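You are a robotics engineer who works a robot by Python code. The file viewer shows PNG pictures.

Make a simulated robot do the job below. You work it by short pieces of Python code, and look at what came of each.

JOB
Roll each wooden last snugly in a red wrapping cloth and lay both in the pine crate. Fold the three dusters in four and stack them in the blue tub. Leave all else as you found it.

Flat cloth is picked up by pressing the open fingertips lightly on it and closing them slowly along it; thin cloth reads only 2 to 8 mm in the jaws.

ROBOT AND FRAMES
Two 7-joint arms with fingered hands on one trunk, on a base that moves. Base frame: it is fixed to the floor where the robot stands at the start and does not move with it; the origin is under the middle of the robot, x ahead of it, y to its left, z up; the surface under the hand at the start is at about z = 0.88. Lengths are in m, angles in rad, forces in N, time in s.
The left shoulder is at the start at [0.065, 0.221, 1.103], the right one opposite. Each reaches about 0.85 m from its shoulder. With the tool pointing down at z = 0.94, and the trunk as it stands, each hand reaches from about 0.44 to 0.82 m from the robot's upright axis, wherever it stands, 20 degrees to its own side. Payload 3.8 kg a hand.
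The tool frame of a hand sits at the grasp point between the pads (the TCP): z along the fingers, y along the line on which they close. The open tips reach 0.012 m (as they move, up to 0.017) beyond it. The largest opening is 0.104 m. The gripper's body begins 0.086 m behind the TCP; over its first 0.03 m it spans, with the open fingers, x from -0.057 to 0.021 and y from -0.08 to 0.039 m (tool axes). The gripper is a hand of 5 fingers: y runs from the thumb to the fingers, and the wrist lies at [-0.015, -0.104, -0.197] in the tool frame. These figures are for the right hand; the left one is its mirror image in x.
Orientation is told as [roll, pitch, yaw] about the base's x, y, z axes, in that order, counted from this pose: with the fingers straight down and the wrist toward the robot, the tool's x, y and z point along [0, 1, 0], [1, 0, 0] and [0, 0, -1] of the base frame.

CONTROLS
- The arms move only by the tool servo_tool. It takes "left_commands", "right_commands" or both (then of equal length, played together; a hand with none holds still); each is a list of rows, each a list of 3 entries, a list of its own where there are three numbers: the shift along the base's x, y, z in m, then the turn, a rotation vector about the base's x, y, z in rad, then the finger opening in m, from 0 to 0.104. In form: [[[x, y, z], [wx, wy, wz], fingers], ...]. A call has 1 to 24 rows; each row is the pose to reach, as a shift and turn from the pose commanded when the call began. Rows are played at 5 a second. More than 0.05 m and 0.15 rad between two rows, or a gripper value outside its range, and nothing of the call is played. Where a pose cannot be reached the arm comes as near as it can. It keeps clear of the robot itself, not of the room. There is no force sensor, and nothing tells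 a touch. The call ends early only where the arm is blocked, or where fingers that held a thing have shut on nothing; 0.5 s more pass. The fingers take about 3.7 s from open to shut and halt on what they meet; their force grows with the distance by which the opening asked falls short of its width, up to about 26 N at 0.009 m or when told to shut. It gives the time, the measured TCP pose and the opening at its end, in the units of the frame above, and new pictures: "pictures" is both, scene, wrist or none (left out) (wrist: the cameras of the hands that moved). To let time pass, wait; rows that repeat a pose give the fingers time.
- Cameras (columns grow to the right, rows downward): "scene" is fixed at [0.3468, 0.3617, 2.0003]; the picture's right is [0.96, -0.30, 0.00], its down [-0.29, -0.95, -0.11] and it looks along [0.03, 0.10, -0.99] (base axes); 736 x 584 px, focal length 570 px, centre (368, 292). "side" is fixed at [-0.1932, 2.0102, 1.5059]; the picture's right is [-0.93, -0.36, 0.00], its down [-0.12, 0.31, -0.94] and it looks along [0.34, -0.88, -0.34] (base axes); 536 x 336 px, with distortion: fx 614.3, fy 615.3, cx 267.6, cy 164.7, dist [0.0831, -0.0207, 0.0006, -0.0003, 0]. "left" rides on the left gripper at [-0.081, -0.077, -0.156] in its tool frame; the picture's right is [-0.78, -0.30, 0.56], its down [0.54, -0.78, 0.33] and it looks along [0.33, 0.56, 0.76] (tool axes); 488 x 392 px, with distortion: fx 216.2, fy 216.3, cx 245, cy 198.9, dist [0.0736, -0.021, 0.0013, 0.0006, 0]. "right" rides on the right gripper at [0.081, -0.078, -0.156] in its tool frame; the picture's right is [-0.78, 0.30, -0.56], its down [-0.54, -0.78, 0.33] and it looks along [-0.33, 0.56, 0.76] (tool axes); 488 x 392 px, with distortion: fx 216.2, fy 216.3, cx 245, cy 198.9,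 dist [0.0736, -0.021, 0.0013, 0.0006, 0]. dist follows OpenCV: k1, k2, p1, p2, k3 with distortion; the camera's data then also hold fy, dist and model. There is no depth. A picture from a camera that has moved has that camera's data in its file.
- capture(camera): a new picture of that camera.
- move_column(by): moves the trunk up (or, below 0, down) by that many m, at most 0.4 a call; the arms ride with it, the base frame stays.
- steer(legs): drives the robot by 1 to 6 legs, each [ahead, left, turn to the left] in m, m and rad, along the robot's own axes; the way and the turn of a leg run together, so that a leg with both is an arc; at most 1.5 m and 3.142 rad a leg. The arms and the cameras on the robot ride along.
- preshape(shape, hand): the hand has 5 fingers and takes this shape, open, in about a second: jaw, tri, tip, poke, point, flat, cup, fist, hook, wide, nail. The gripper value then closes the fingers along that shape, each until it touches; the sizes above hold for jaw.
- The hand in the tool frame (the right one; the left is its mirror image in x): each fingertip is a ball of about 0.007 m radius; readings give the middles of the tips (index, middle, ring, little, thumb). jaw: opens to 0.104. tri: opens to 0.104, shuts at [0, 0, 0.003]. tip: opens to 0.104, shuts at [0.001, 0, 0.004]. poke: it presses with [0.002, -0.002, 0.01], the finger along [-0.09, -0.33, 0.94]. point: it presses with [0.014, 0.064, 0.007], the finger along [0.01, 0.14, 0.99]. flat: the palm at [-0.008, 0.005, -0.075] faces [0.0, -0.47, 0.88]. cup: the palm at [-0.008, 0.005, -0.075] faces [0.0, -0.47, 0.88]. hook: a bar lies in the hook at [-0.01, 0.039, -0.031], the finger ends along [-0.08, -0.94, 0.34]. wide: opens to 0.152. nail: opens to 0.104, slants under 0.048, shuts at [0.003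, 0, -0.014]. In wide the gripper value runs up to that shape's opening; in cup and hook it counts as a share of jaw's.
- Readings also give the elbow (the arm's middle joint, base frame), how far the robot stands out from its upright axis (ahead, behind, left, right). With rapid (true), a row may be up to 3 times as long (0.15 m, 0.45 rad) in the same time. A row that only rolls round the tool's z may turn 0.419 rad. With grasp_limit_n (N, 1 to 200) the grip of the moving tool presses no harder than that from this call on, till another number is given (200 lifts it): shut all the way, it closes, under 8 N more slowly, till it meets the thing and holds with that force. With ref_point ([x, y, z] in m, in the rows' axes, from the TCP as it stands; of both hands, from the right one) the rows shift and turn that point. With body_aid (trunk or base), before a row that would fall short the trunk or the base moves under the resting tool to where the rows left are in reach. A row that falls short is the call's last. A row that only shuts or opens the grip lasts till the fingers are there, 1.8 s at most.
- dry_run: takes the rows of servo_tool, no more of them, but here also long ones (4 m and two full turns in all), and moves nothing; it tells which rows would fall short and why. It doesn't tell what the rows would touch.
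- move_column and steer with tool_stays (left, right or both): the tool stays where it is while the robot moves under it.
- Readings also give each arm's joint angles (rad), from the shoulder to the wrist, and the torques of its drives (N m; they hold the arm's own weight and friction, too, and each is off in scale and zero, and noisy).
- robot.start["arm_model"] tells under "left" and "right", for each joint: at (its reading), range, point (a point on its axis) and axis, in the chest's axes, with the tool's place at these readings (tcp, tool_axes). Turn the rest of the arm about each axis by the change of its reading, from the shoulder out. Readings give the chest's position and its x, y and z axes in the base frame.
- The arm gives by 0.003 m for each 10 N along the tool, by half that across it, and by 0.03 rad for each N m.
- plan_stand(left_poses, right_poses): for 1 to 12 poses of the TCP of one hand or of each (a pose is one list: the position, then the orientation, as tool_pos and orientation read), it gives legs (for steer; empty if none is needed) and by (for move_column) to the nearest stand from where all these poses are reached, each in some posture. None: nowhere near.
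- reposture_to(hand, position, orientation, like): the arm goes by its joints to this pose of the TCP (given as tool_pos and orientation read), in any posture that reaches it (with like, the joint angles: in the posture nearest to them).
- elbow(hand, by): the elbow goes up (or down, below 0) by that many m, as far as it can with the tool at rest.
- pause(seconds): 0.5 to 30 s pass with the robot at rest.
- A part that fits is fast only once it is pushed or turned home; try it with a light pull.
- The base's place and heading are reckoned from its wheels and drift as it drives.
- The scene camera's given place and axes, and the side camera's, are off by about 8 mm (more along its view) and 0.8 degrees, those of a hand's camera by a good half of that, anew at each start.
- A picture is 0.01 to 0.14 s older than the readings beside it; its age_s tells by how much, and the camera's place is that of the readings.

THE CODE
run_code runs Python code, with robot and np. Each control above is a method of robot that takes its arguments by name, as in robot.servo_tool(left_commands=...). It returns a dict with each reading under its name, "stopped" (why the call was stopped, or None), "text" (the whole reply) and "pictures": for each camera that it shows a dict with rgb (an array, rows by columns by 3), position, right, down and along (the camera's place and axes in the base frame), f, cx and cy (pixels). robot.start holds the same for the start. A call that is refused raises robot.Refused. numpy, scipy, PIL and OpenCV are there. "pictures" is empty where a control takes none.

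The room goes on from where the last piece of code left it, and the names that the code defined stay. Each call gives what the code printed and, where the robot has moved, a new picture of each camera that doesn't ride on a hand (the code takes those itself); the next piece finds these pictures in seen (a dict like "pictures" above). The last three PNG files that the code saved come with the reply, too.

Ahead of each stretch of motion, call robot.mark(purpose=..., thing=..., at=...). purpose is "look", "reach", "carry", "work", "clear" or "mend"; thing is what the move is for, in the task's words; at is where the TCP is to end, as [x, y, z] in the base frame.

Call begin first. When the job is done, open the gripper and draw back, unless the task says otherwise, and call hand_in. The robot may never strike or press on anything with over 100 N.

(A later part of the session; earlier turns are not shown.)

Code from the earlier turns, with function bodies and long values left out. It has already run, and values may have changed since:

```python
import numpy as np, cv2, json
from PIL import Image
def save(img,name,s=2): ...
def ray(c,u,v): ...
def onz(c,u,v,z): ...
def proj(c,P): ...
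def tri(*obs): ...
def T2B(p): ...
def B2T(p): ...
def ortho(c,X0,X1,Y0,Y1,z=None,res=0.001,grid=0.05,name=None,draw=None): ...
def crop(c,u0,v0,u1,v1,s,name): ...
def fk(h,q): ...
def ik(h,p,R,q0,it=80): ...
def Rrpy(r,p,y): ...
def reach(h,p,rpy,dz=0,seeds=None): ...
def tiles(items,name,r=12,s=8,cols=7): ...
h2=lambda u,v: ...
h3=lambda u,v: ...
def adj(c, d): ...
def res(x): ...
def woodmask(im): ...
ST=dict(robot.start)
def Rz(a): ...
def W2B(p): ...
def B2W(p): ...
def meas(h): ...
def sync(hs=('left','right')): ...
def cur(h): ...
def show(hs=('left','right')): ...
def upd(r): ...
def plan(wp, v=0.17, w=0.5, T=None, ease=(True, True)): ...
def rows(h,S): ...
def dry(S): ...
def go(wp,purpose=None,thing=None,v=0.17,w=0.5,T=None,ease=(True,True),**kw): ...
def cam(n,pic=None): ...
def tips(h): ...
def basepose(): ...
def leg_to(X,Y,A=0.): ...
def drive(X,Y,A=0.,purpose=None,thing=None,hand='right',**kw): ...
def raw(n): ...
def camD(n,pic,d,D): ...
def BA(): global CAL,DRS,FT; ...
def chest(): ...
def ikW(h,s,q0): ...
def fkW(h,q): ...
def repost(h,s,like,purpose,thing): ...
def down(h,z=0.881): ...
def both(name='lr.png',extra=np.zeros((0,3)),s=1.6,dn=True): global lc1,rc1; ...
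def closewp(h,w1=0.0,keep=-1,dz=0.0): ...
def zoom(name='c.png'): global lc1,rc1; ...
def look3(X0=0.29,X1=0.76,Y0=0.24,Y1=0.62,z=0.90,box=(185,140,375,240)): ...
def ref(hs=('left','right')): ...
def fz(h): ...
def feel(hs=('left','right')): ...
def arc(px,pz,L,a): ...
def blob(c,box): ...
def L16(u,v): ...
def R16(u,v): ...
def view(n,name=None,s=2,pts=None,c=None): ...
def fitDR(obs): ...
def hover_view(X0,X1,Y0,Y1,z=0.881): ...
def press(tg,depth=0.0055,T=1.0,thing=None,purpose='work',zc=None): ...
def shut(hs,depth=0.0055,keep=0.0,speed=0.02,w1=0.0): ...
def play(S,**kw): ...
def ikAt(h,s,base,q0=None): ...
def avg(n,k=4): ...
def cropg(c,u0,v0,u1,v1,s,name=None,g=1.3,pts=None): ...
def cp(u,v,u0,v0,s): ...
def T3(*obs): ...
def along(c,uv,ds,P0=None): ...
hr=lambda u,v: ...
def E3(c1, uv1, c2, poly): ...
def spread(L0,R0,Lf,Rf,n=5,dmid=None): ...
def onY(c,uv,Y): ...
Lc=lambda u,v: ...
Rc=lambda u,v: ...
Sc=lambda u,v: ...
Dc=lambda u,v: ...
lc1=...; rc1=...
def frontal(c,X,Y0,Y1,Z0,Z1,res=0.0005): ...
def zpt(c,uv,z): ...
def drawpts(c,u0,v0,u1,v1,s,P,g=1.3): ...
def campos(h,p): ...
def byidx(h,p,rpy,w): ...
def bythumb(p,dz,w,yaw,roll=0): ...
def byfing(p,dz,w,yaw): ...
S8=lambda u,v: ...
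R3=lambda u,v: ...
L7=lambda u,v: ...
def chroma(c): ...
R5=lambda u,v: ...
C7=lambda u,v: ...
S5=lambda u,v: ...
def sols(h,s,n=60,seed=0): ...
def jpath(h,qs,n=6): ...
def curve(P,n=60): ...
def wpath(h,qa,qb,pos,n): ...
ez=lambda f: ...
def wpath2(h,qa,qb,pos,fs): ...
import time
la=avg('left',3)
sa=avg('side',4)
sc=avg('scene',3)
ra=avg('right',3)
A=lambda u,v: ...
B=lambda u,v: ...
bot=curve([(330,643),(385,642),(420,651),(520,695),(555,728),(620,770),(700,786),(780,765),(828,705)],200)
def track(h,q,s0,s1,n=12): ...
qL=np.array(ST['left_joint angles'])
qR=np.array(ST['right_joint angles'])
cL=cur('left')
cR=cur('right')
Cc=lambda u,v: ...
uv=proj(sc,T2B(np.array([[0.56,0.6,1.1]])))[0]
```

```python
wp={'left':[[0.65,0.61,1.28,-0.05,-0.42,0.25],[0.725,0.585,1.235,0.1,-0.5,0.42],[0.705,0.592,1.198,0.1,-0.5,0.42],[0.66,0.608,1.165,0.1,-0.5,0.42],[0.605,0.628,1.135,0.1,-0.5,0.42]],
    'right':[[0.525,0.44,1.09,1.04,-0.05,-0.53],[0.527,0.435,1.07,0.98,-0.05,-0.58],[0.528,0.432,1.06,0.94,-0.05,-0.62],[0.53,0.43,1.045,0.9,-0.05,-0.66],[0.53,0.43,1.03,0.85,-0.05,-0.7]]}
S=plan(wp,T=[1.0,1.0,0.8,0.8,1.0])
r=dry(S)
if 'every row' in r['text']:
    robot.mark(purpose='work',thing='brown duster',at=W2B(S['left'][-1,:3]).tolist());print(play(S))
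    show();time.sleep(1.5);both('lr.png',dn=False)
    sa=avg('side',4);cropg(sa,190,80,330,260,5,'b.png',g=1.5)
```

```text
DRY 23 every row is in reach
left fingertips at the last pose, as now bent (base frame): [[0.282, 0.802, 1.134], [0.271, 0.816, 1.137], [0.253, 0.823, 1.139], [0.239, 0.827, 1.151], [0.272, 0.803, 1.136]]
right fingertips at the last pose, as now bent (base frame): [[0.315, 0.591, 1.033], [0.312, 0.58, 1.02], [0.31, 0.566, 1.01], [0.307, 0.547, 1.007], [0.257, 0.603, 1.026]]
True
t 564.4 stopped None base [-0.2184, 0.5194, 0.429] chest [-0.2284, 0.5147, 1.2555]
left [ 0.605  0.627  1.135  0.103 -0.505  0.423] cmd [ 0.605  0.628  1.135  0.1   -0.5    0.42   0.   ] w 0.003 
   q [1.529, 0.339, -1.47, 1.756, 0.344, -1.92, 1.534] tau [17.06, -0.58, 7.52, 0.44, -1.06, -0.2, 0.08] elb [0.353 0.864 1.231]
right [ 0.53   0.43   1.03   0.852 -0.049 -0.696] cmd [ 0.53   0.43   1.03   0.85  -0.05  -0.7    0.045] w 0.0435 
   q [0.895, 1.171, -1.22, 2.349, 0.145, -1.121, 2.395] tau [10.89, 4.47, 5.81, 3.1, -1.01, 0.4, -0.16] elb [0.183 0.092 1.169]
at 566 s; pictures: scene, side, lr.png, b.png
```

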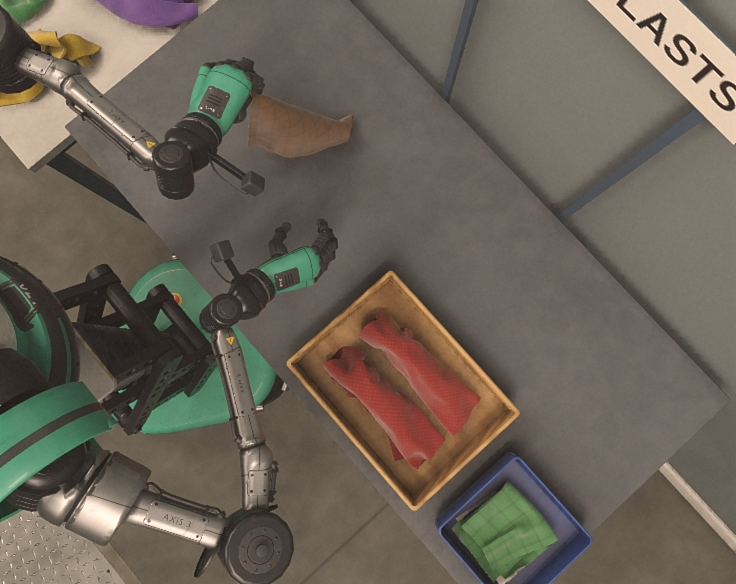

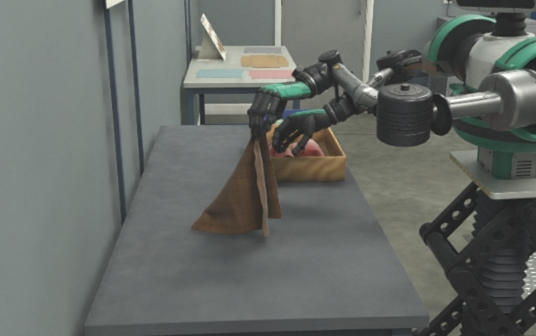

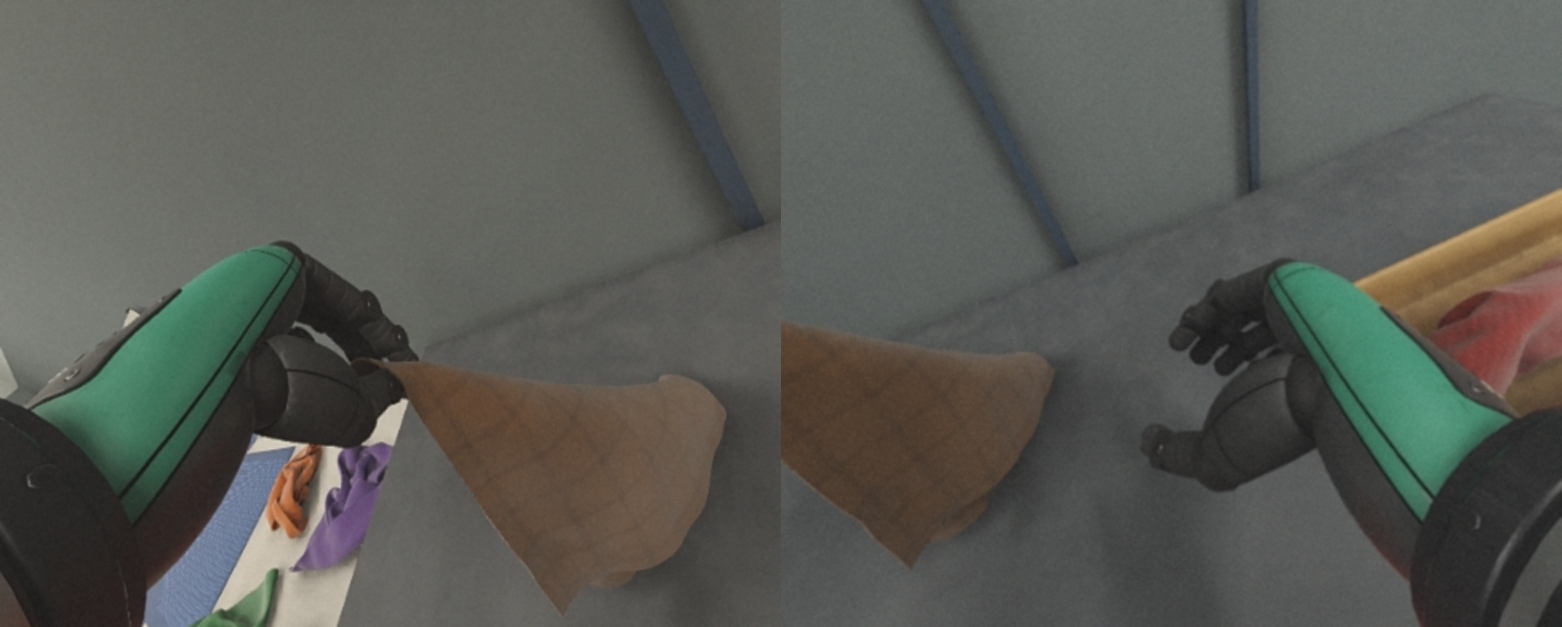

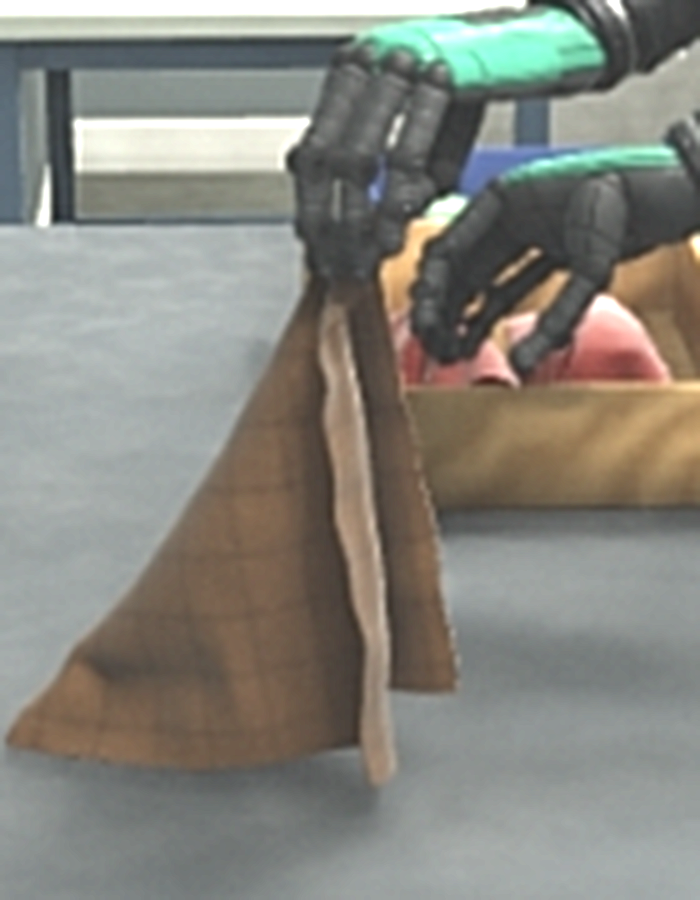

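```python
la=avg('left',3); ra=avg('right',3); sa=avg('side',4); sc=avg('scene',3)
cropg(la,240,210,470,392,4,'a.png',g=1.6)
cropg(ra,0,180,230,392,4,'c.png',g=1.7)
cropg(sc,220,70,380,210,6,'b.png',g=1.5)
```

```text
at 566 s; pictures: a.png, c.png, b.png
```

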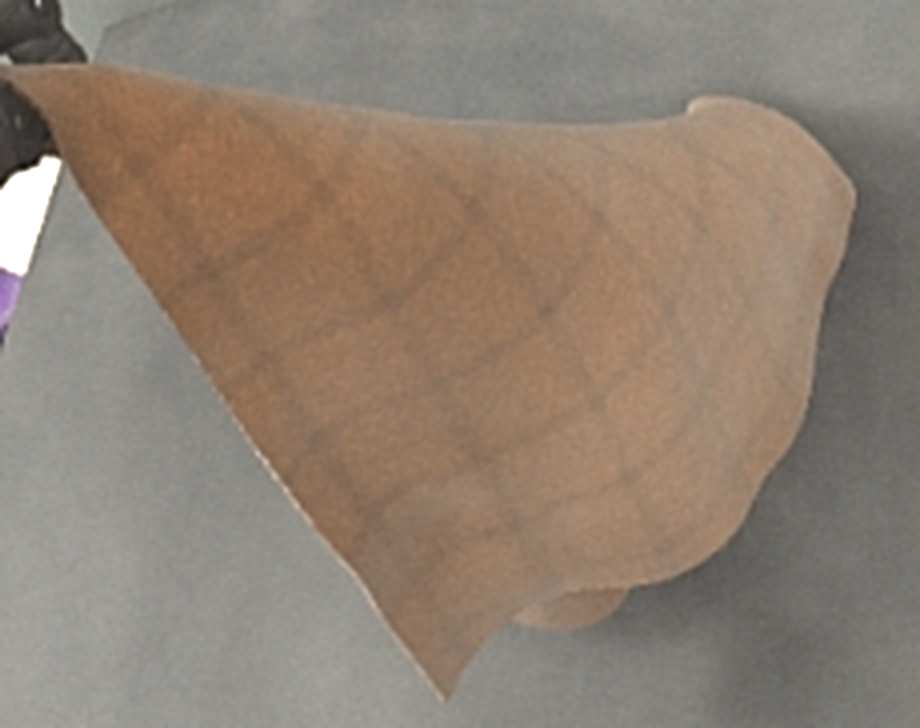

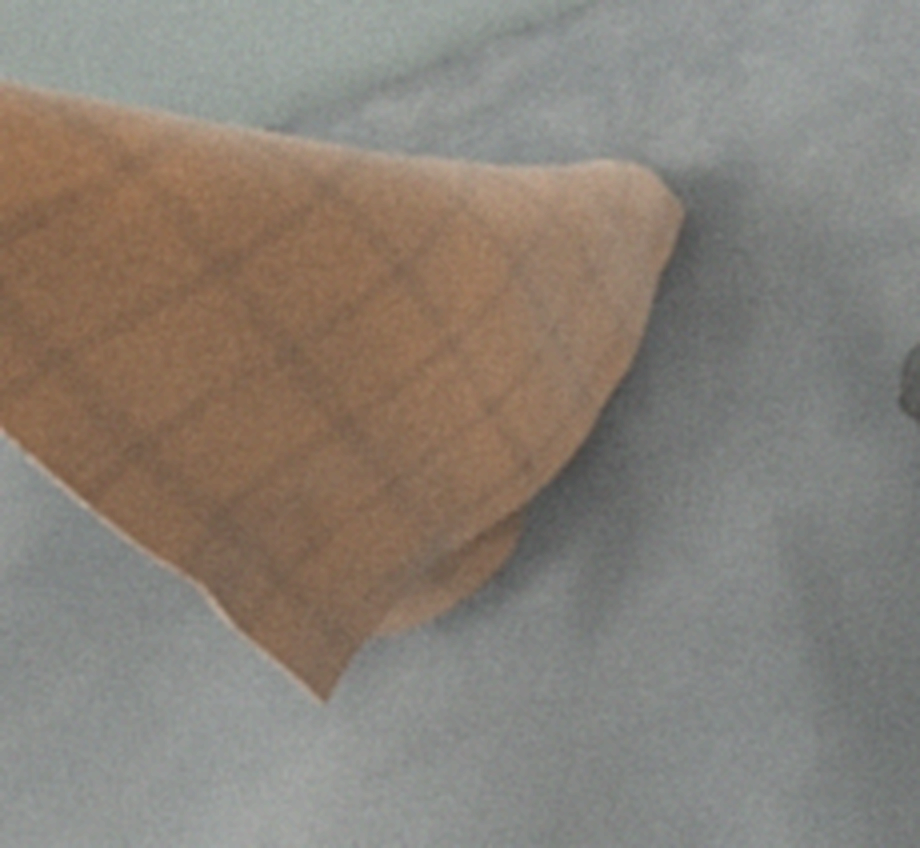

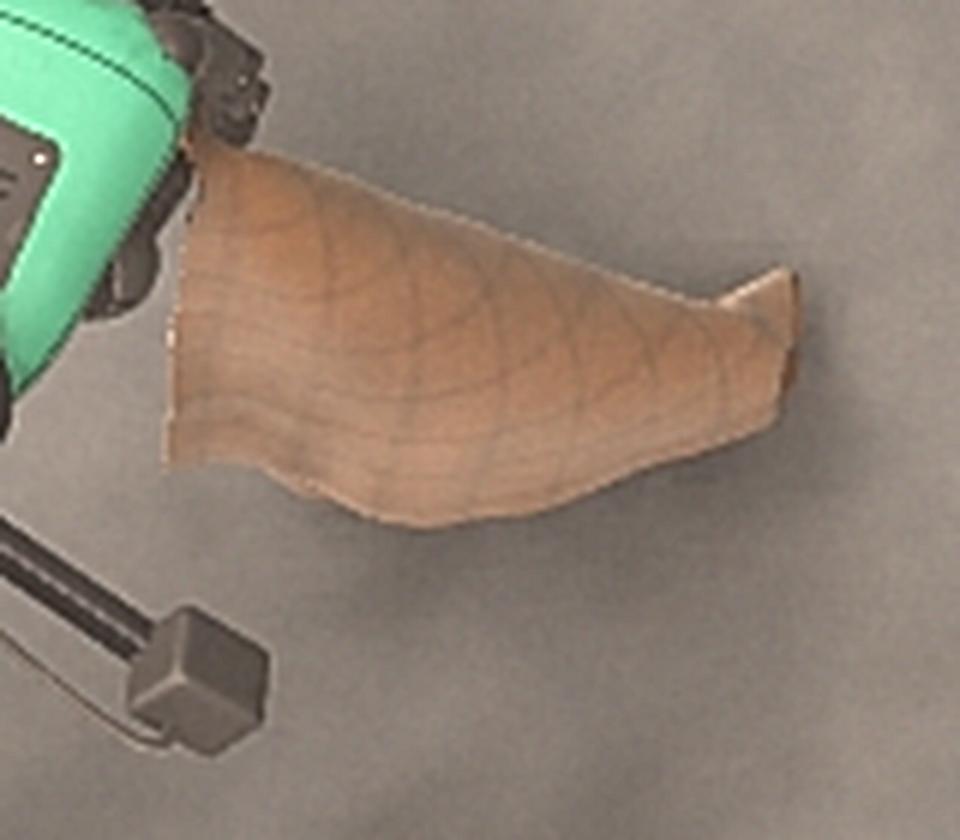

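```python
A=lambda u,v:cp(u,v,240,210,4);Cc=lambda u,v:cp(u,v,0,180,4);Sc=lambda u,v:cp(u,v,220,70,6);B=lambda u,v:cp(u,v,190,80,5)
print('B',T3((la,A(447,703)),(ra,Cc(327,704)),(sc,Sc(167,467)),(sa,B(458,692))))
print('B hand',T3((la,A(447,703)),(ra,Cc(327,704))),T3((ra,Cc(327,704)),(sa,B(458,692))))
print('kink',T3((la,A(358,578)),(ra,Cc(205,590))))
bot=curve([(327,704),(350,660),(372,635),(400,600),(450,558),(520,510),(585,440),(640,330),(683,212)],200)
for uv in [(200,462),(240,460),(280,478),(320,495),(380,520),(430,527),(540,512),(650,468),(775,420)]:
    R_=[T3((ra,Cc(*p)),(sc,Sc(*uv))) for p in bot];e=np.array([np.max(np.abs(r[1])) for r in R_]);i=np.argmin(e);print('bot',uv,bot[i].round(),R_[i])
print('C bulge',T3((la,A(570,628)),(ra,Cc(440,615))), 'C',zpt(sa,B(378,785),0.905), 'A',zpt(sa,B(8,742),0.882))
qR=np.array(ST['right_joint angles']);cR=cur('right')
for P in ([0.565,0.62,0.955],):
  for roll in (0.8,1.0,1.2):
    for yaw in (-1.2,-1.5,-1.8):
        q,e=track('right',qR,cR[:6],P+[roll,0,yaw]);print('R',P,roll,yaw,q,round(e,3),fkW('right',q)[2][[3,5]].ravel())
print(fkW('left',np.array(ST['left_joint angles']))[2][[3,5]])
```

```text
B (array([0.551, 0.644, 0.931]), array([0.004, 0.003, 0.002, 0.002]))
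B hand (array([0.557, 0.652, 0.917]), array([0., 0.])) (array([0.549, 0.641, 0.931]), array([0.001, 0.001]))
kink (array([0.568, 0.64 , 0.979]), array([0.001, 0.001]))
bot (200, 462) [343. 674.] (array([0.561, 0.645, 0.922]), array([0., 0.]))
bot (240, 460) [379. 627.] (array([0.571, 0.638, 0.918]), array([0., 0.]))
bot (280, 478) [424. 580.] (array([0.577, 0.623, 0.921]), array([0., 0.]))
bot (320, 495) [471. 543.] (array([0.583, 0.612, 0.917]), array([0., 0.]))
bot (380, 520) [535. 494.] (array([0.593, 0.595, 0.911]), array([0., 0.]))
bot (430, 527) [573. 453.] (array([0.605, 0.584, 0.906]), array([0., 0.]))
bot (540, 512) [626. 357.] (array([0.636, 0.565, 0.901]), array([0., 0.]))
bot (650, 468) [655. 288.] (array([0.677, 0.558, 0.882]), array([0., 0.]))
bot (775, 420) [681. 218.] (array([0.723, 0.548, 0.867]), array([0., 0.]))
C bulge (array([0.585, 0.638, 0.884]), array([0.005, 0.005])) C [0.587 0.682 0.905] A [0.757 0.582 0.882]
R [0.565, 0.62, 0.955] 0.8 -1.2 [ 0.9    0.117 -1.351  1.597 -0.13  -1.823  2.652] 0.0 [0.296 0.346 1.066 0.385 0.662 1.082]
R [0.565, 0.62, 0.955] 0.8 -1.5 [ 0.773 -0.13  -1.158  1.338 -0.385 -1.967  2.665] 0.0 [0.27  0.416 1.048 0.406 0.713 1.082]
R [0.565, 0.62, 0.955] 0.8 -1.8 [ 0.687 -0.361 -0.894  1.061 -0.693 -1.967  2.727] 0.018 [0.244 0.476 1.052 0.438 0.74  1.075]
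R [0.565, 0.62, 0.955] 1.0 -1.2 [ 0.822  0.15  -1.382  1.624 -0.34  -1.745  2.784] 0.0 [0.28  0.336 1.048 0.365 0.654 1.049]
R [0.565, 0.62, 0.955] 1.0 -1.5 [ 0.837 -0.066 -1.349  1.356 -0.354 -1.954  2.909] 0.0 [0.281 0.399 1.055 0.384 0.712 1.049]
R [0.565, 0.62, 0.955] 1.0 -1.8 [ 0.685 -0.361 -1.001  1.008 -0.758 -1.967  2.893] 0.006 [0.241 0.477 1.051 0.418 0.755 1.048]
R [0.565, 0.62, 0.955] 1.2 -1.2 [ 0.747  0.164 -1.404  1.599 -0.56  -1.667  2.936] 0.0 [0.264 0.332 1.033 0.351 0.649 1.013]
R [0.565, 0.62, 0.955] 1.2 -1.5 [ 0.679 -0.088 -1.276  1.32  -0.697 -1.851  2.962] 0.0 [0.248 0.405 1.026 0.369 0.711 1.013]
R [0.565, 0.62, 0.955] 1.2 -1.8 [ 0.582 -0.361 -0.982  1.024 -1.006 -1.904  2.962] 0.013 [0.219 0.477 1.035 0.398 0.753 1.019]
[[0.353 0.863 1.232]
 [0.436 0.545 1.258]]
at 566 s; pictures: none, as the robot has not moved
```

```python
Pq=[0.569,0.633,0.941,0.9,-0.1,-1.32,0.042]
wp={'right':[[0.505,0.53,1.01,0.88,-0.08,-0.95,0.044],[0.51,0.605,0.98,0.9,-0.1,-1.18,0.044],[0.538,0.627,0.959,0.9,-0.1,-1.27,0.044]]}
S=plan({'right':wp['right']+[Pq]},v=0.13)
r=dry(S)
if 'every row' in r['text']:
    print(go(wp,'reach','brown duster',v=0.13));show()
    la=avg('left',3); ra=avg('right',3); sa=avg('side',4)
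    tr=tips('right')[[0,1,4]];PT=np.r_[tr,[[0.551,0.644,0.931]],[Pq[:3]]]
    cropg(la,260,240,460,392,4,'a.png',g=1.6,pts=PT)
    cropg(ra,130,130,340,340,4,'c.png',g=1.8,pts=PT)
    cropg(sa,230,160,330,250,8,'b.png',g=1.6,pts=PT)
```

```text
DRY 11 every row is in reach
right fingertips at the last pose, as now bent (base frame): [[0.26, 0.775, 0.946], [0.253, 0.768, 0.933], [0.243, 0.757, 0.922], [0.23, 0.744, 0.918], [0.22, 0.818, 0.936]]
True
t 568.0 stopped None base [-0.2184, 0.5194, 0.429] chest [-0.2285, 0.5152, 1.2562]
left [ 0.605  0.627  1.135  0.103 -0.505  0.423] cmd [ 0.605  0.628  1.135  0.1   -0.5    0.42   0.   ] w 0.003 
   q [1.527, 0.339, -1.471, 1.752, 0.342, -1.918, 1.534] tau [16.21, 0.39, 7.49, 1.03, -1.14, -0.05, 0.08] elb [0.352 0.862 1.232]
right [ 0.538  0.626  0.959  0.897 -0.105 -1.274] cmd [ 0.538  0.627  0.959  0.9   -0.1   -1.27   0.044] w 0.0435 
   q [0.674, 0.009, -1.257, 1.58, -0.548, -1.881, 2.553] tau [12.57, -4.95, 2.98, 6.05, -1.0, 0.24, -0.24] elb [0.25  0.376 1.023]
at 568 s; pictures: scene, side, a.png, c.png, b.png
```

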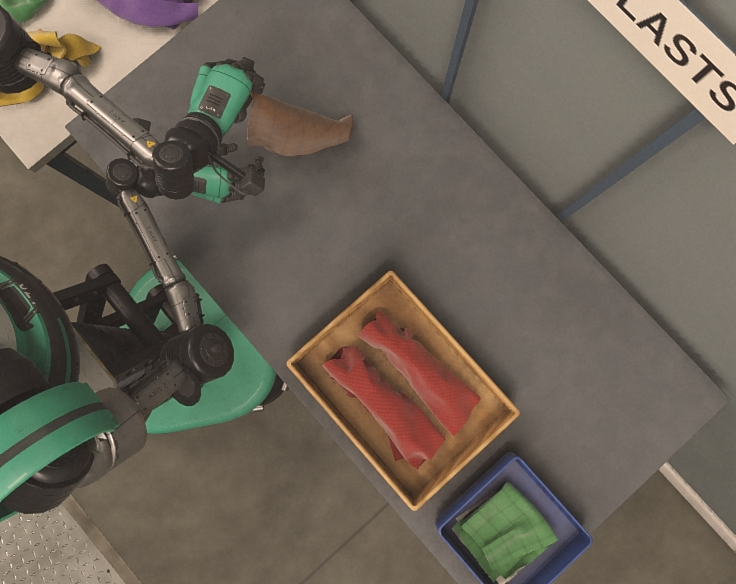

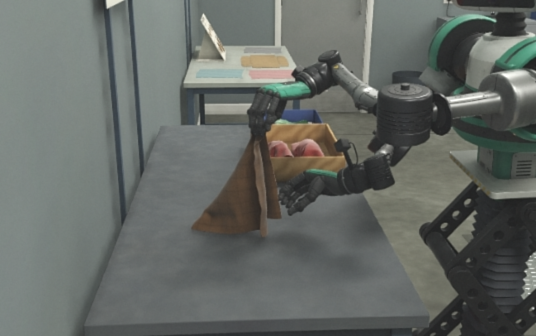

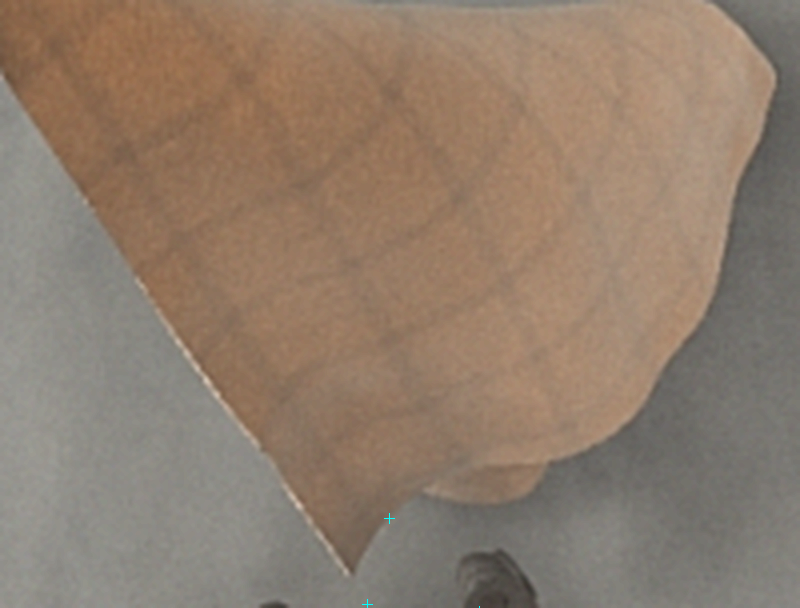

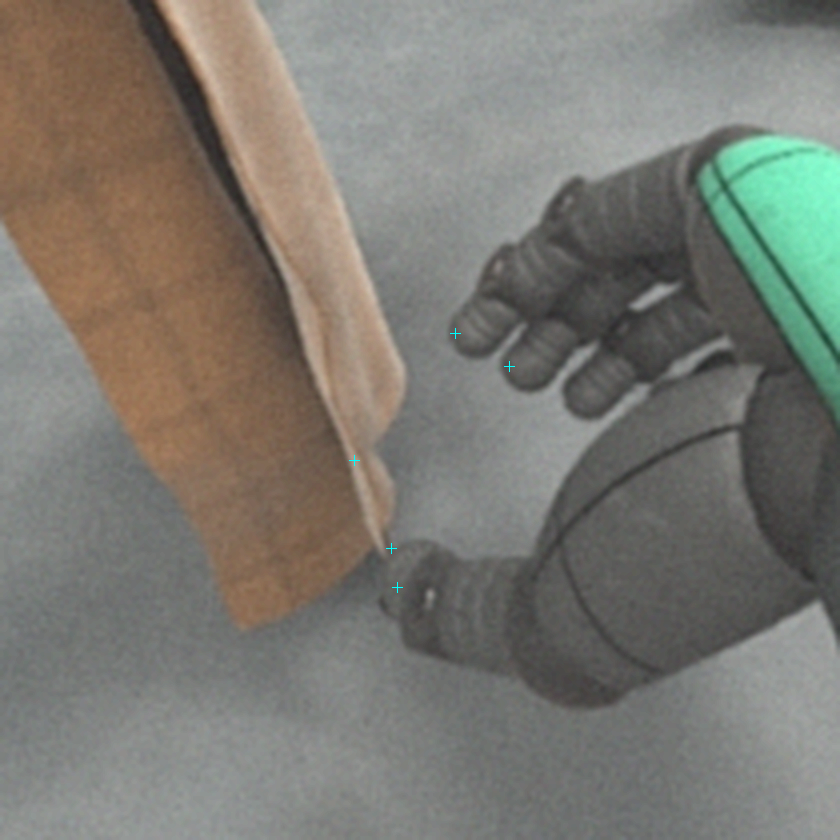

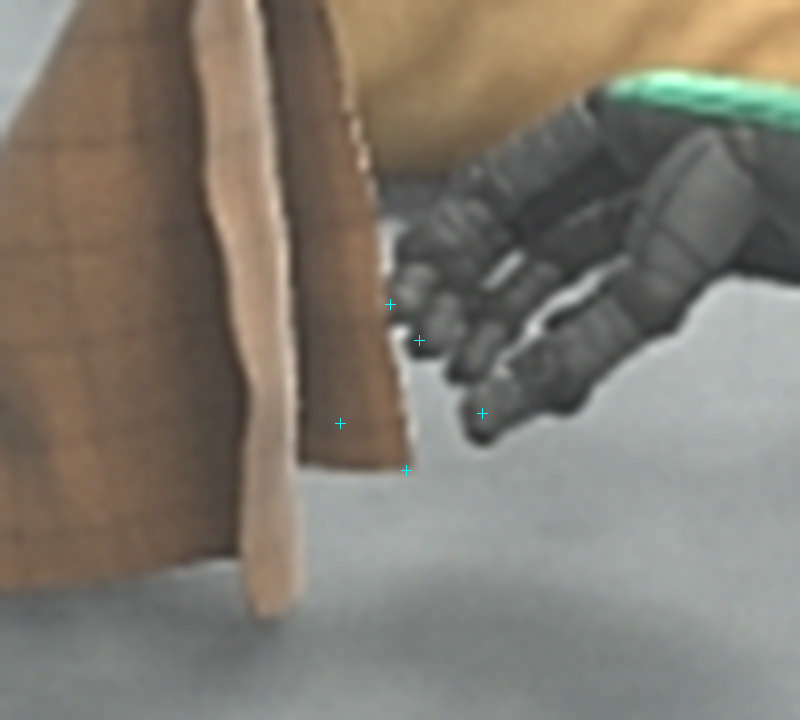

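```python
print(go({'right':[[0.554,0.636,0.951,0.9,-0.1,-1.30,0.044],[0.571,0.637,0.943,0.9,-0.1,-1.32,0.040]]},'reach','brown duster',v=0.06));show()
la=avg('left',3); ra=avg('right',3); sa=avg('side',4)
tr=tips('right')[[0,1,4]];PT=np.r_[tr,[meas('right')[:3]]]
cropg(la,260,240,460,392,4,'a.png',g=1.6,pts=PT)
cropg(ra,130,130,340,340,4,'c.png',g=1.8,pts=PT)
cropg(sa,230,160,330,250,8,'b.png',g=1.6,pts=PT)
```

```text
True
t 569.4 stopped None base [-0.2184, 0.5194, 0.429] chest [-0.2285, 0.5149, 1.256]
left [ 0.605  0.627  1.135  0.103 -0.505  0.423] cmd [ 0.605  0.628  1.135  0.1   -0.5    0.42   0.   ] w 0.003 
   q [1.529, 0.339, -1.47, 1.752, 0.342, -1.92, 1.534] tau [16.16, -0.12, 7.42, 0.64, -1.1, -0.09, 0.11] elb [0.352 0.862 1.232]
right [ 0.571  0.637  0.943  0.897 -0.106 -1.316] cmd [ 0.571  0.637  0.943  0.9   -0.1   -1.32   0.04 ] w 0.0394 
   q [0.778, -0.063, -1.299, 1.361, -0.442, -1.831, 2.662] tau [13.34, -5.52, 3.51, 5.83, -0.96, 0.07, -0.19] elb [0.27  0.398 1.044]
at 570 s; pictures: scene, side, a.png, c.png, b.png
```

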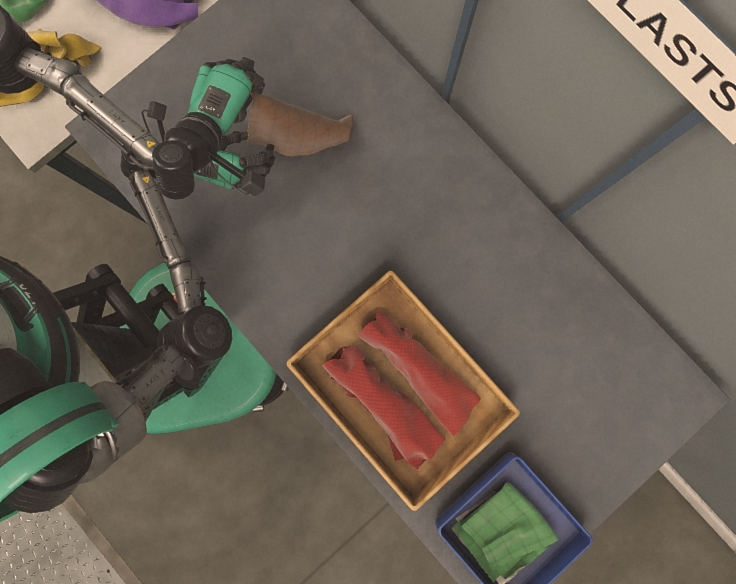

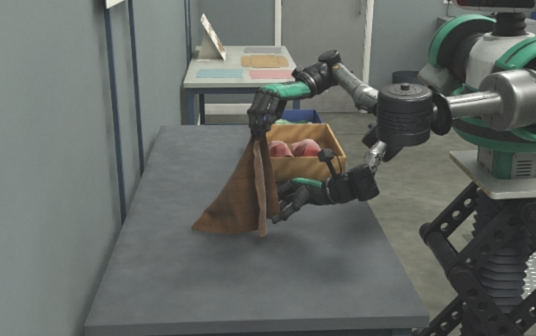

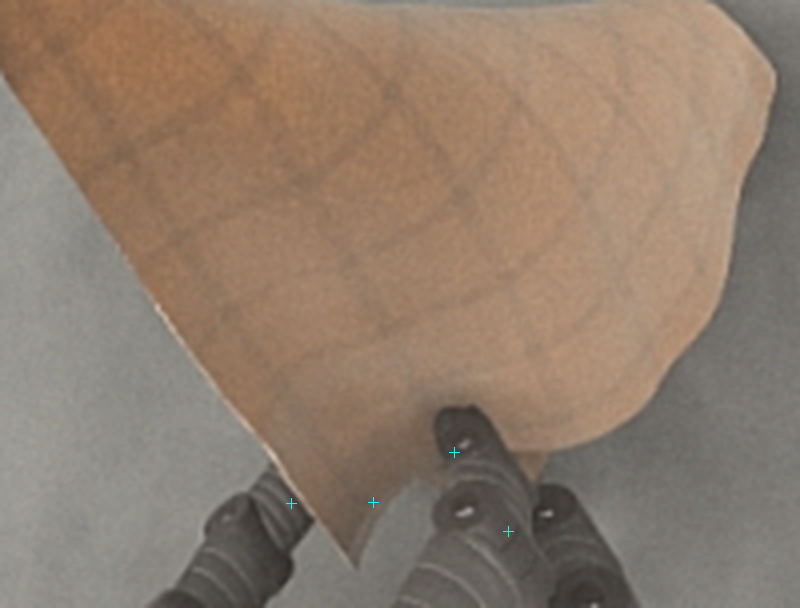

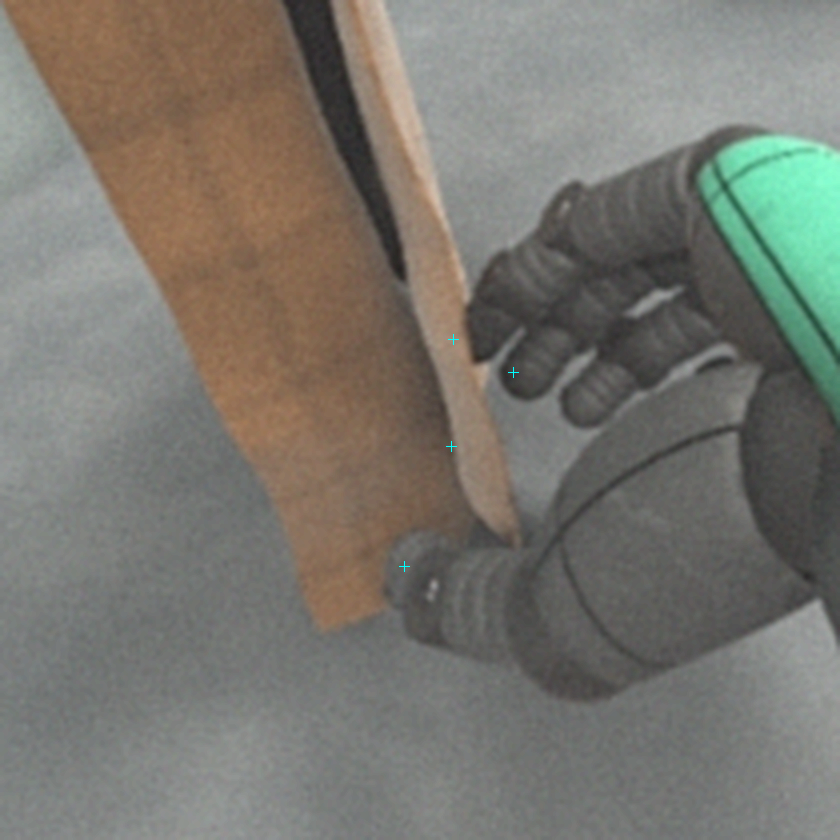

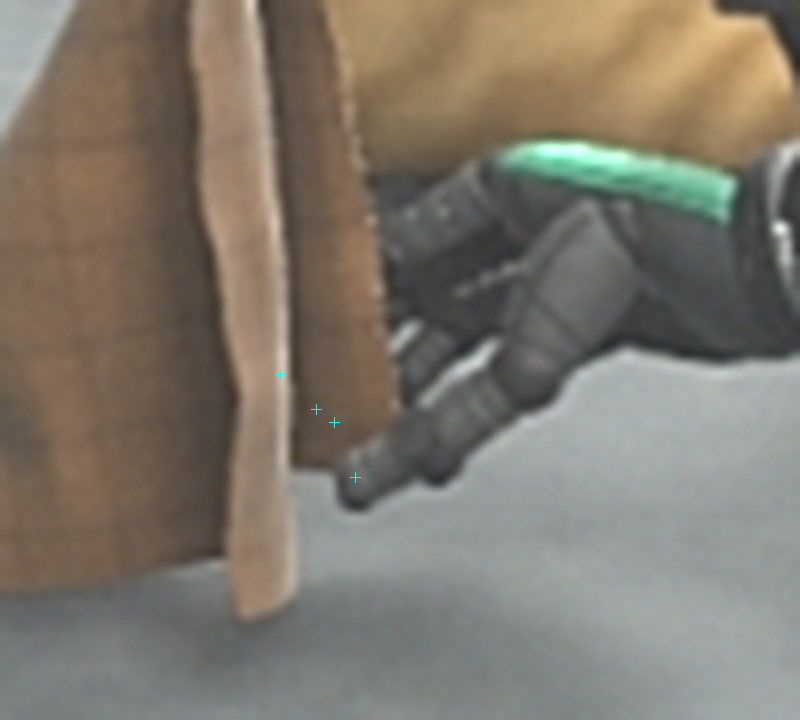

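```python
print(go({'right':[[0.571,0.637,0.946,None,None,None,0.0]]},'reach','brown duster',T=[1.6]));show()
la=avg('left',3); ra=avg('right',3); sa=avg('side',4)
tr=tips('right')[[0,1,4]];PT=np.r_[tr,[meas('right')[:3]]]
cropg(la,260,240,460,392,4,'a.png',g=1.6,pts=PT)
cropg(ra,130,130,340,340,4,'c.png',g=1.8,pts=PT)
cropg(sa,230,160,330,250,8,'b.png',g=1.6,pts=PT)
```

```text
True
t 573.3 stopped None base [-0.2184, 0.5194, 0.429] chest [-0.2287, 0.5147, 1.2563]
left [ 0.605  0.627  1.135  0.103 -0.505  0.423] cmd [ 0.605  0.628  1.135  0.1   -0.5    0.42   0.   ] w 0.003 
   q [1.527, 0.339, -1.471, 1.752, 0.342, -1.918, 1.534] tau [16.89, -0.22, 7.68, 0.39, -1.17, -0.1, 0.05] elb [0.352 0.862 1.232]
right [ 0.571  0.637  0.946  0.897 -0.106 -1.314] cmd [ 0.571  0.637  0.946  0.9   -0.1   -1.32   0.   ] w 0.0051 
   q [0.887, -0.042, -1.412, 1.365, -0.284, -1.868, 2.751] tau [14.38, -4.93, 3.86, 4.64, -1.0, 0.05, -0.17] elb [0.29  0.392 1.064]
at 574 s; pictures: scene, side, a.png, c.png, b.png
```

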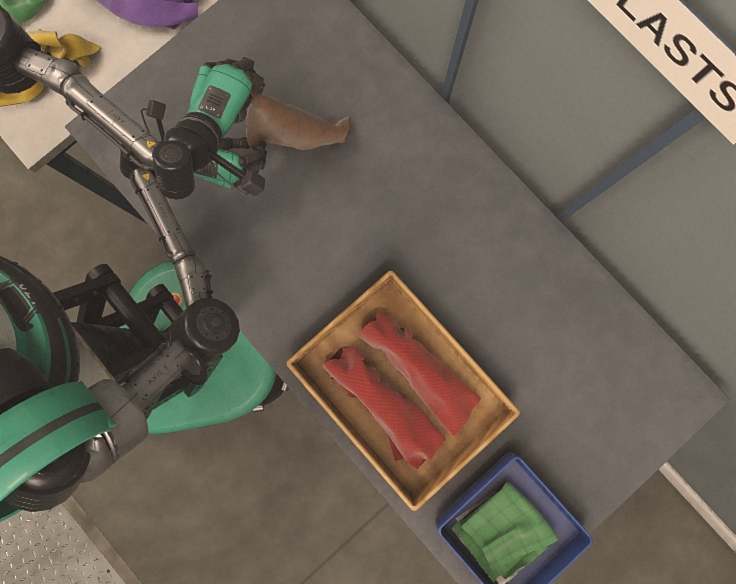

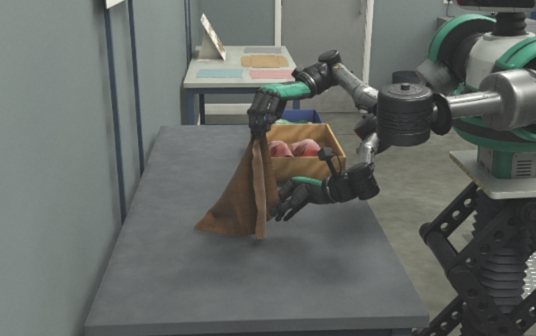

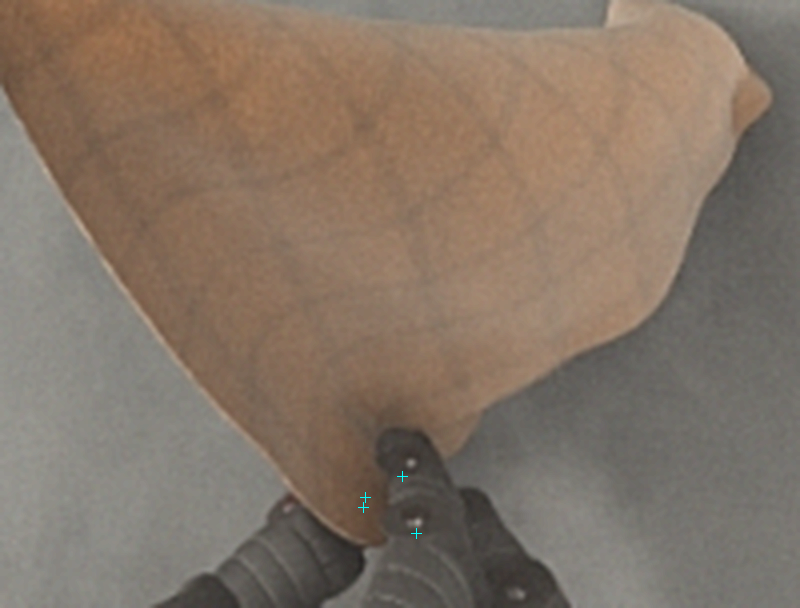

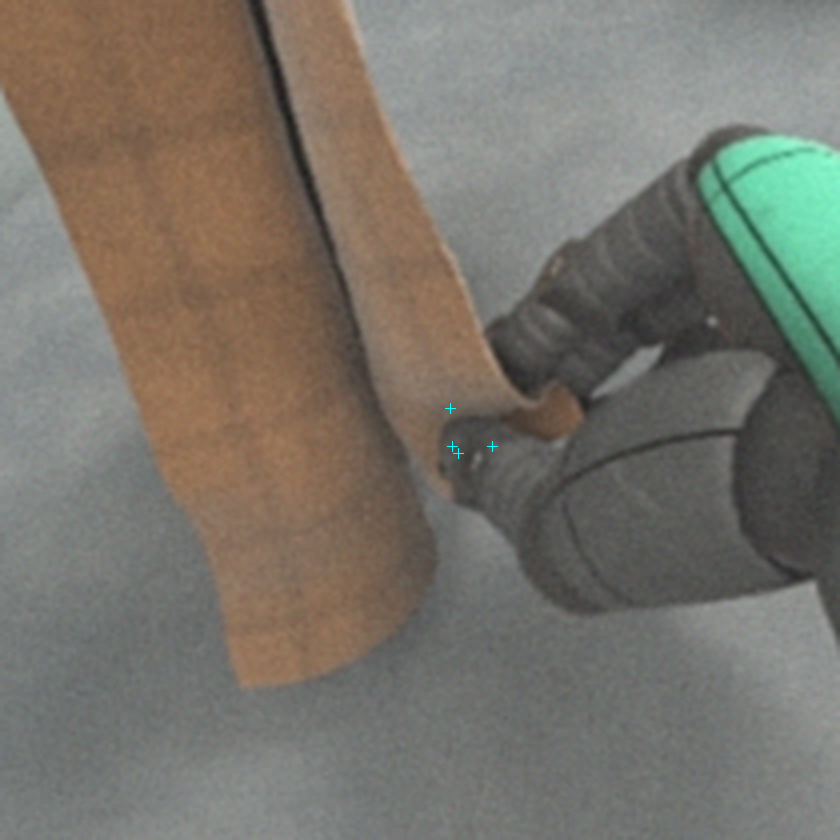

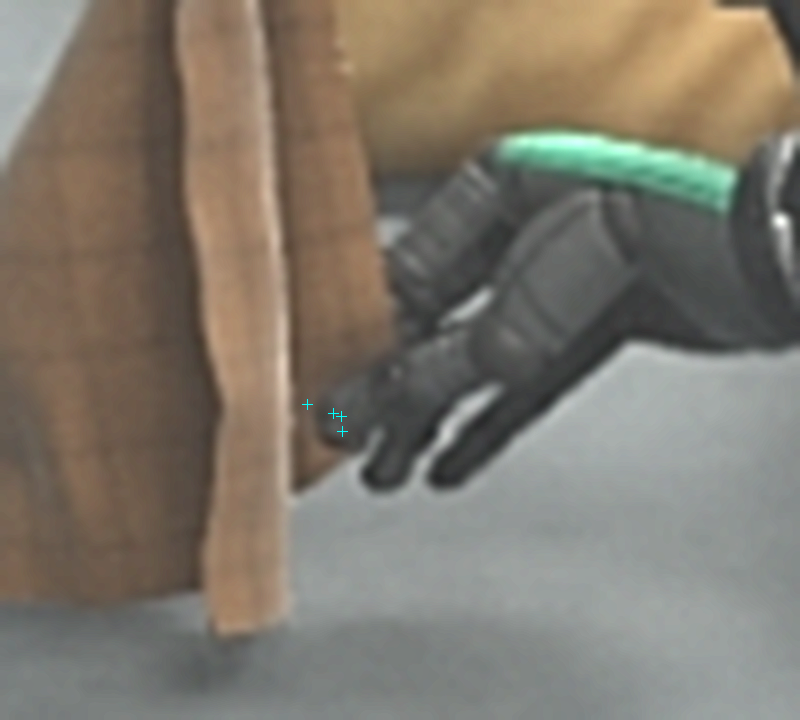

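```python
wp={'left':[[0.625,0.645,1.148,0.0,-0.42,0.25],[0.65,0.668,1.165,-0.1,-0.35,0.1],[0.68,0.683,1.176,-0.17,-0.28,0.02],[0.70,0.69,1.175,-0.2,-0.25,0.0]],
    'right':[[0.587,0.56,0.978,0.82,-0.1,-0.9],[0.62,0.512,1.042,0.65,-0.15,-0.5],[0.665,0.487,1.12,0.42,-0.2,-0.18],[0.70,0.48,1.175,0.25,-0.25,0.0]]}
S=plan(wp,v=0.15)
print(np.linalg.norm(S['left'][:,:3]-S['right'][:,:3],axis=1))
def kp(h,s):
    Rm=Rrpy(*s[3:6]);m=-1 if h=='left' else 1
    return s[:3]+np.array([[0.081*m,-0.078,-0.156],[-0.015*m,-0.104,-0.197],[-0.015*m,-0.02,-0.1],[0,0,0]])@Rm.T
print([round(np.linalg.norm(kp('left',a)[:,None]-kp('right',b)[None],axis=2).min(),3) for a,b in zip(S['left'],S['right'])])
r=dry(S)
if 'every row' in r['text']:
    robot.mark(purpose='work',thing='brown duster',at=W2B(S['right'][-1,:3]).tolist());print(play(S))
    show();time.sleep(2);both('lr.png',dn=False)
    Image.fromarray(np.hstack([frontal(c,0.70,0.40,0.78,0.88,1.22) for c in (lc1,rc1)])).save('f.png')
```

```text
[0.19  0.189 0.189 0.192 0.195 0.197 0.198 0.2   0.201 0.202 0.203 0.204 0.204 0.205 0.207 0.21 ]
[np.float64(0.149), np.float64(0.141), np.float64(0.131), np.float64(0.132), np.float64(0.135), np.float64(0.12), np.float64(0.111), np.float64(0.107), np.float64(0.106), np.float64(0.108), np.float64(0.111), np.float64(0.114), np.float64(0.116), np.float64(0.117), np.float64(0.119), np.float64(0.122)]
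DRY 16 every row is in reach
left fingertips at the last pose, as now bent (base frame): [[0.342, 0.893, 1.174], [0.338, 0.911, 1.173], [0.327, 0.925, 1.17], [0.319, 0.94, 1.179], [0.334, 0.899, 1.176]]
right fingertips at the last pose, as now bent (base frame): [[0.428, 0.714, 1.174], [0.43, 0.701, 1.172], [0.436, 0.686, 1.168], [0.443, 0.669, 1.177], [0.42, 0.707, 1.175]]
True
t 578.0 stopped None base [-0.2184, 0.5194, 0.429] chest [-0.229, 0.5144, 1.2566]
left [ 0.7    0.689  1.175 -0.199 -0.251  0.007] cmd [ 0.7    0.69   1.175 -0.2   -0.25   0.     0.   ] w 0.0027 
   q [1.517, 0.663, -1.208, 1.517, 0.929, -1.117, 0.916] tau [17.59, -0.2, 7.85, 0.78, -0.65, 0.79, 0.13] elb [0.314 0.951 1.241]
right [ 0.7    0.48   1.175  0.248 -0.253  0.003] cmd [ 0.7    0.48   1.175  0.25  -0.25  -0.     0.   ] w 0.0003 
   q [1.51, 0.637, -1.206, 1.511, 0.932, -1.094, 0.953] tau [18.26, 0.78, 7.21, 2.14, -0.68, 1.08, -0.09] elb [0.322 0.2   1.239]
at 581 s; pictures: scene, side, lr.png, f.png
```

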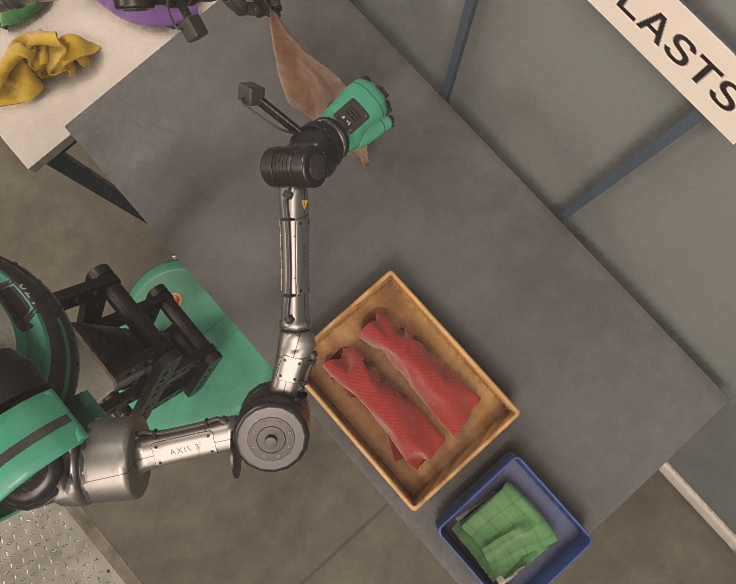

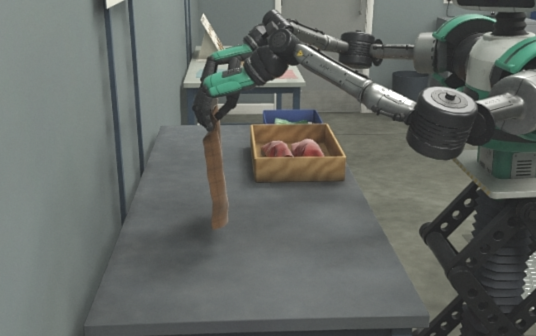

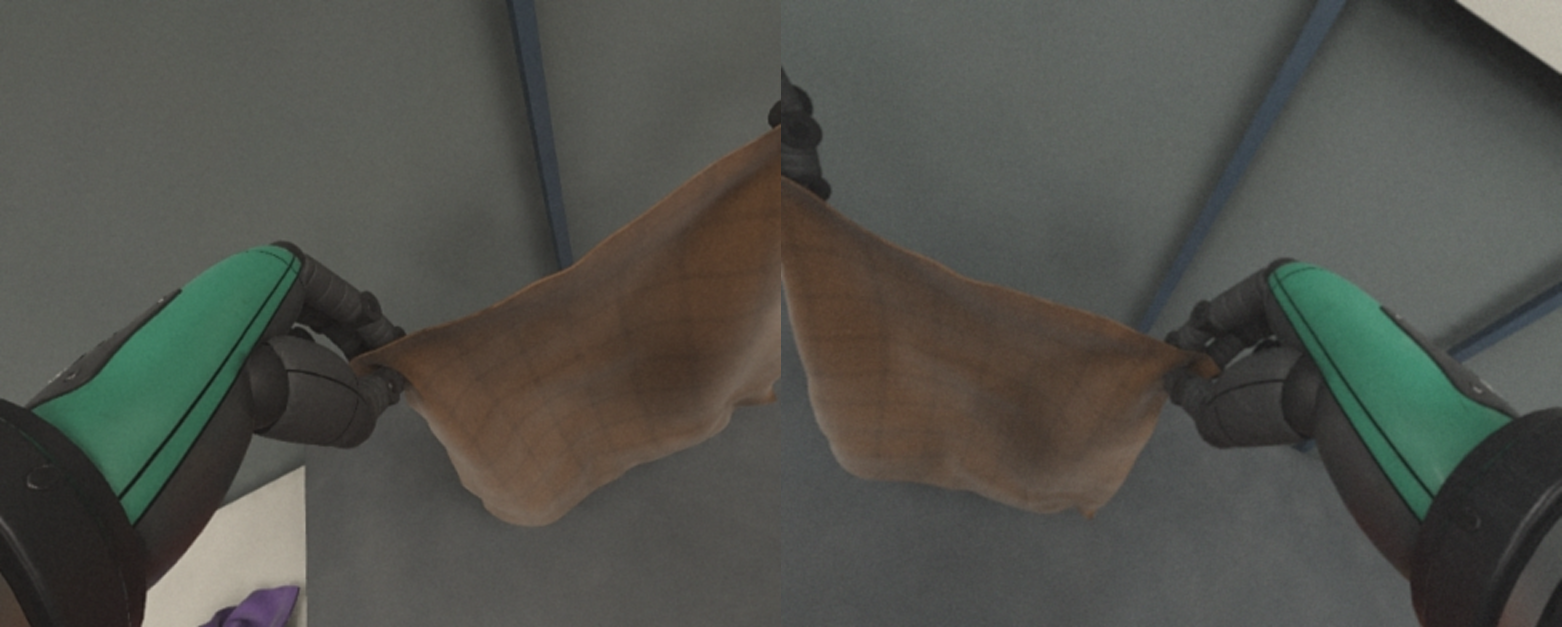

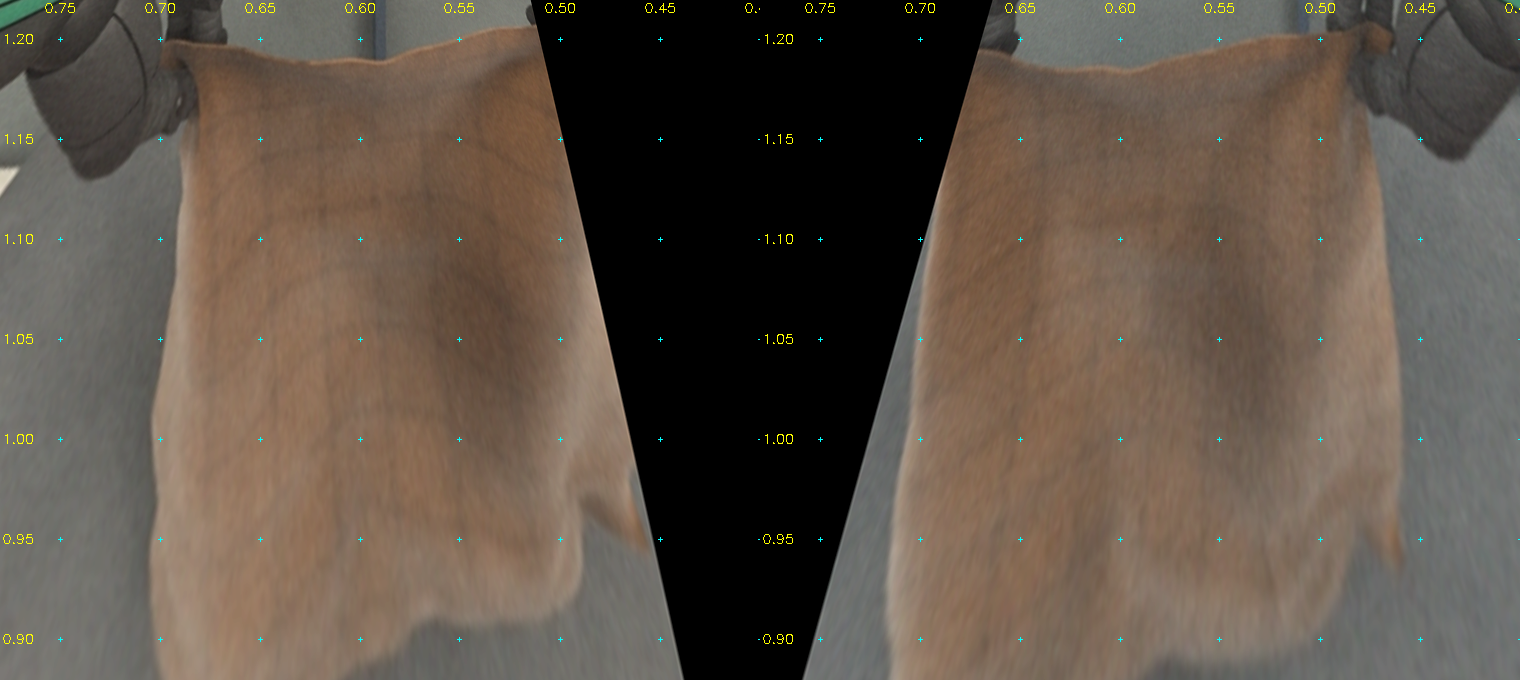

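```python
la=avg('left',4); ra=avg('right',4); sa=avg('side',5); sc=avg('scene',3)
Image.fromarray(np.hstack([cropg(la,388,200,488,300,7,g=2.0),cropg(ra,130,250,230,350,7,g=2.0)])).save('a.png')
cropg(sa,180,90,260,245,6,'b.png',g=1.6)
cropg(sc,250,0,410,180,5,'c.png',g=1.5)
```

```text
at 581 s; pictures: a.png, b.png, c.png
```

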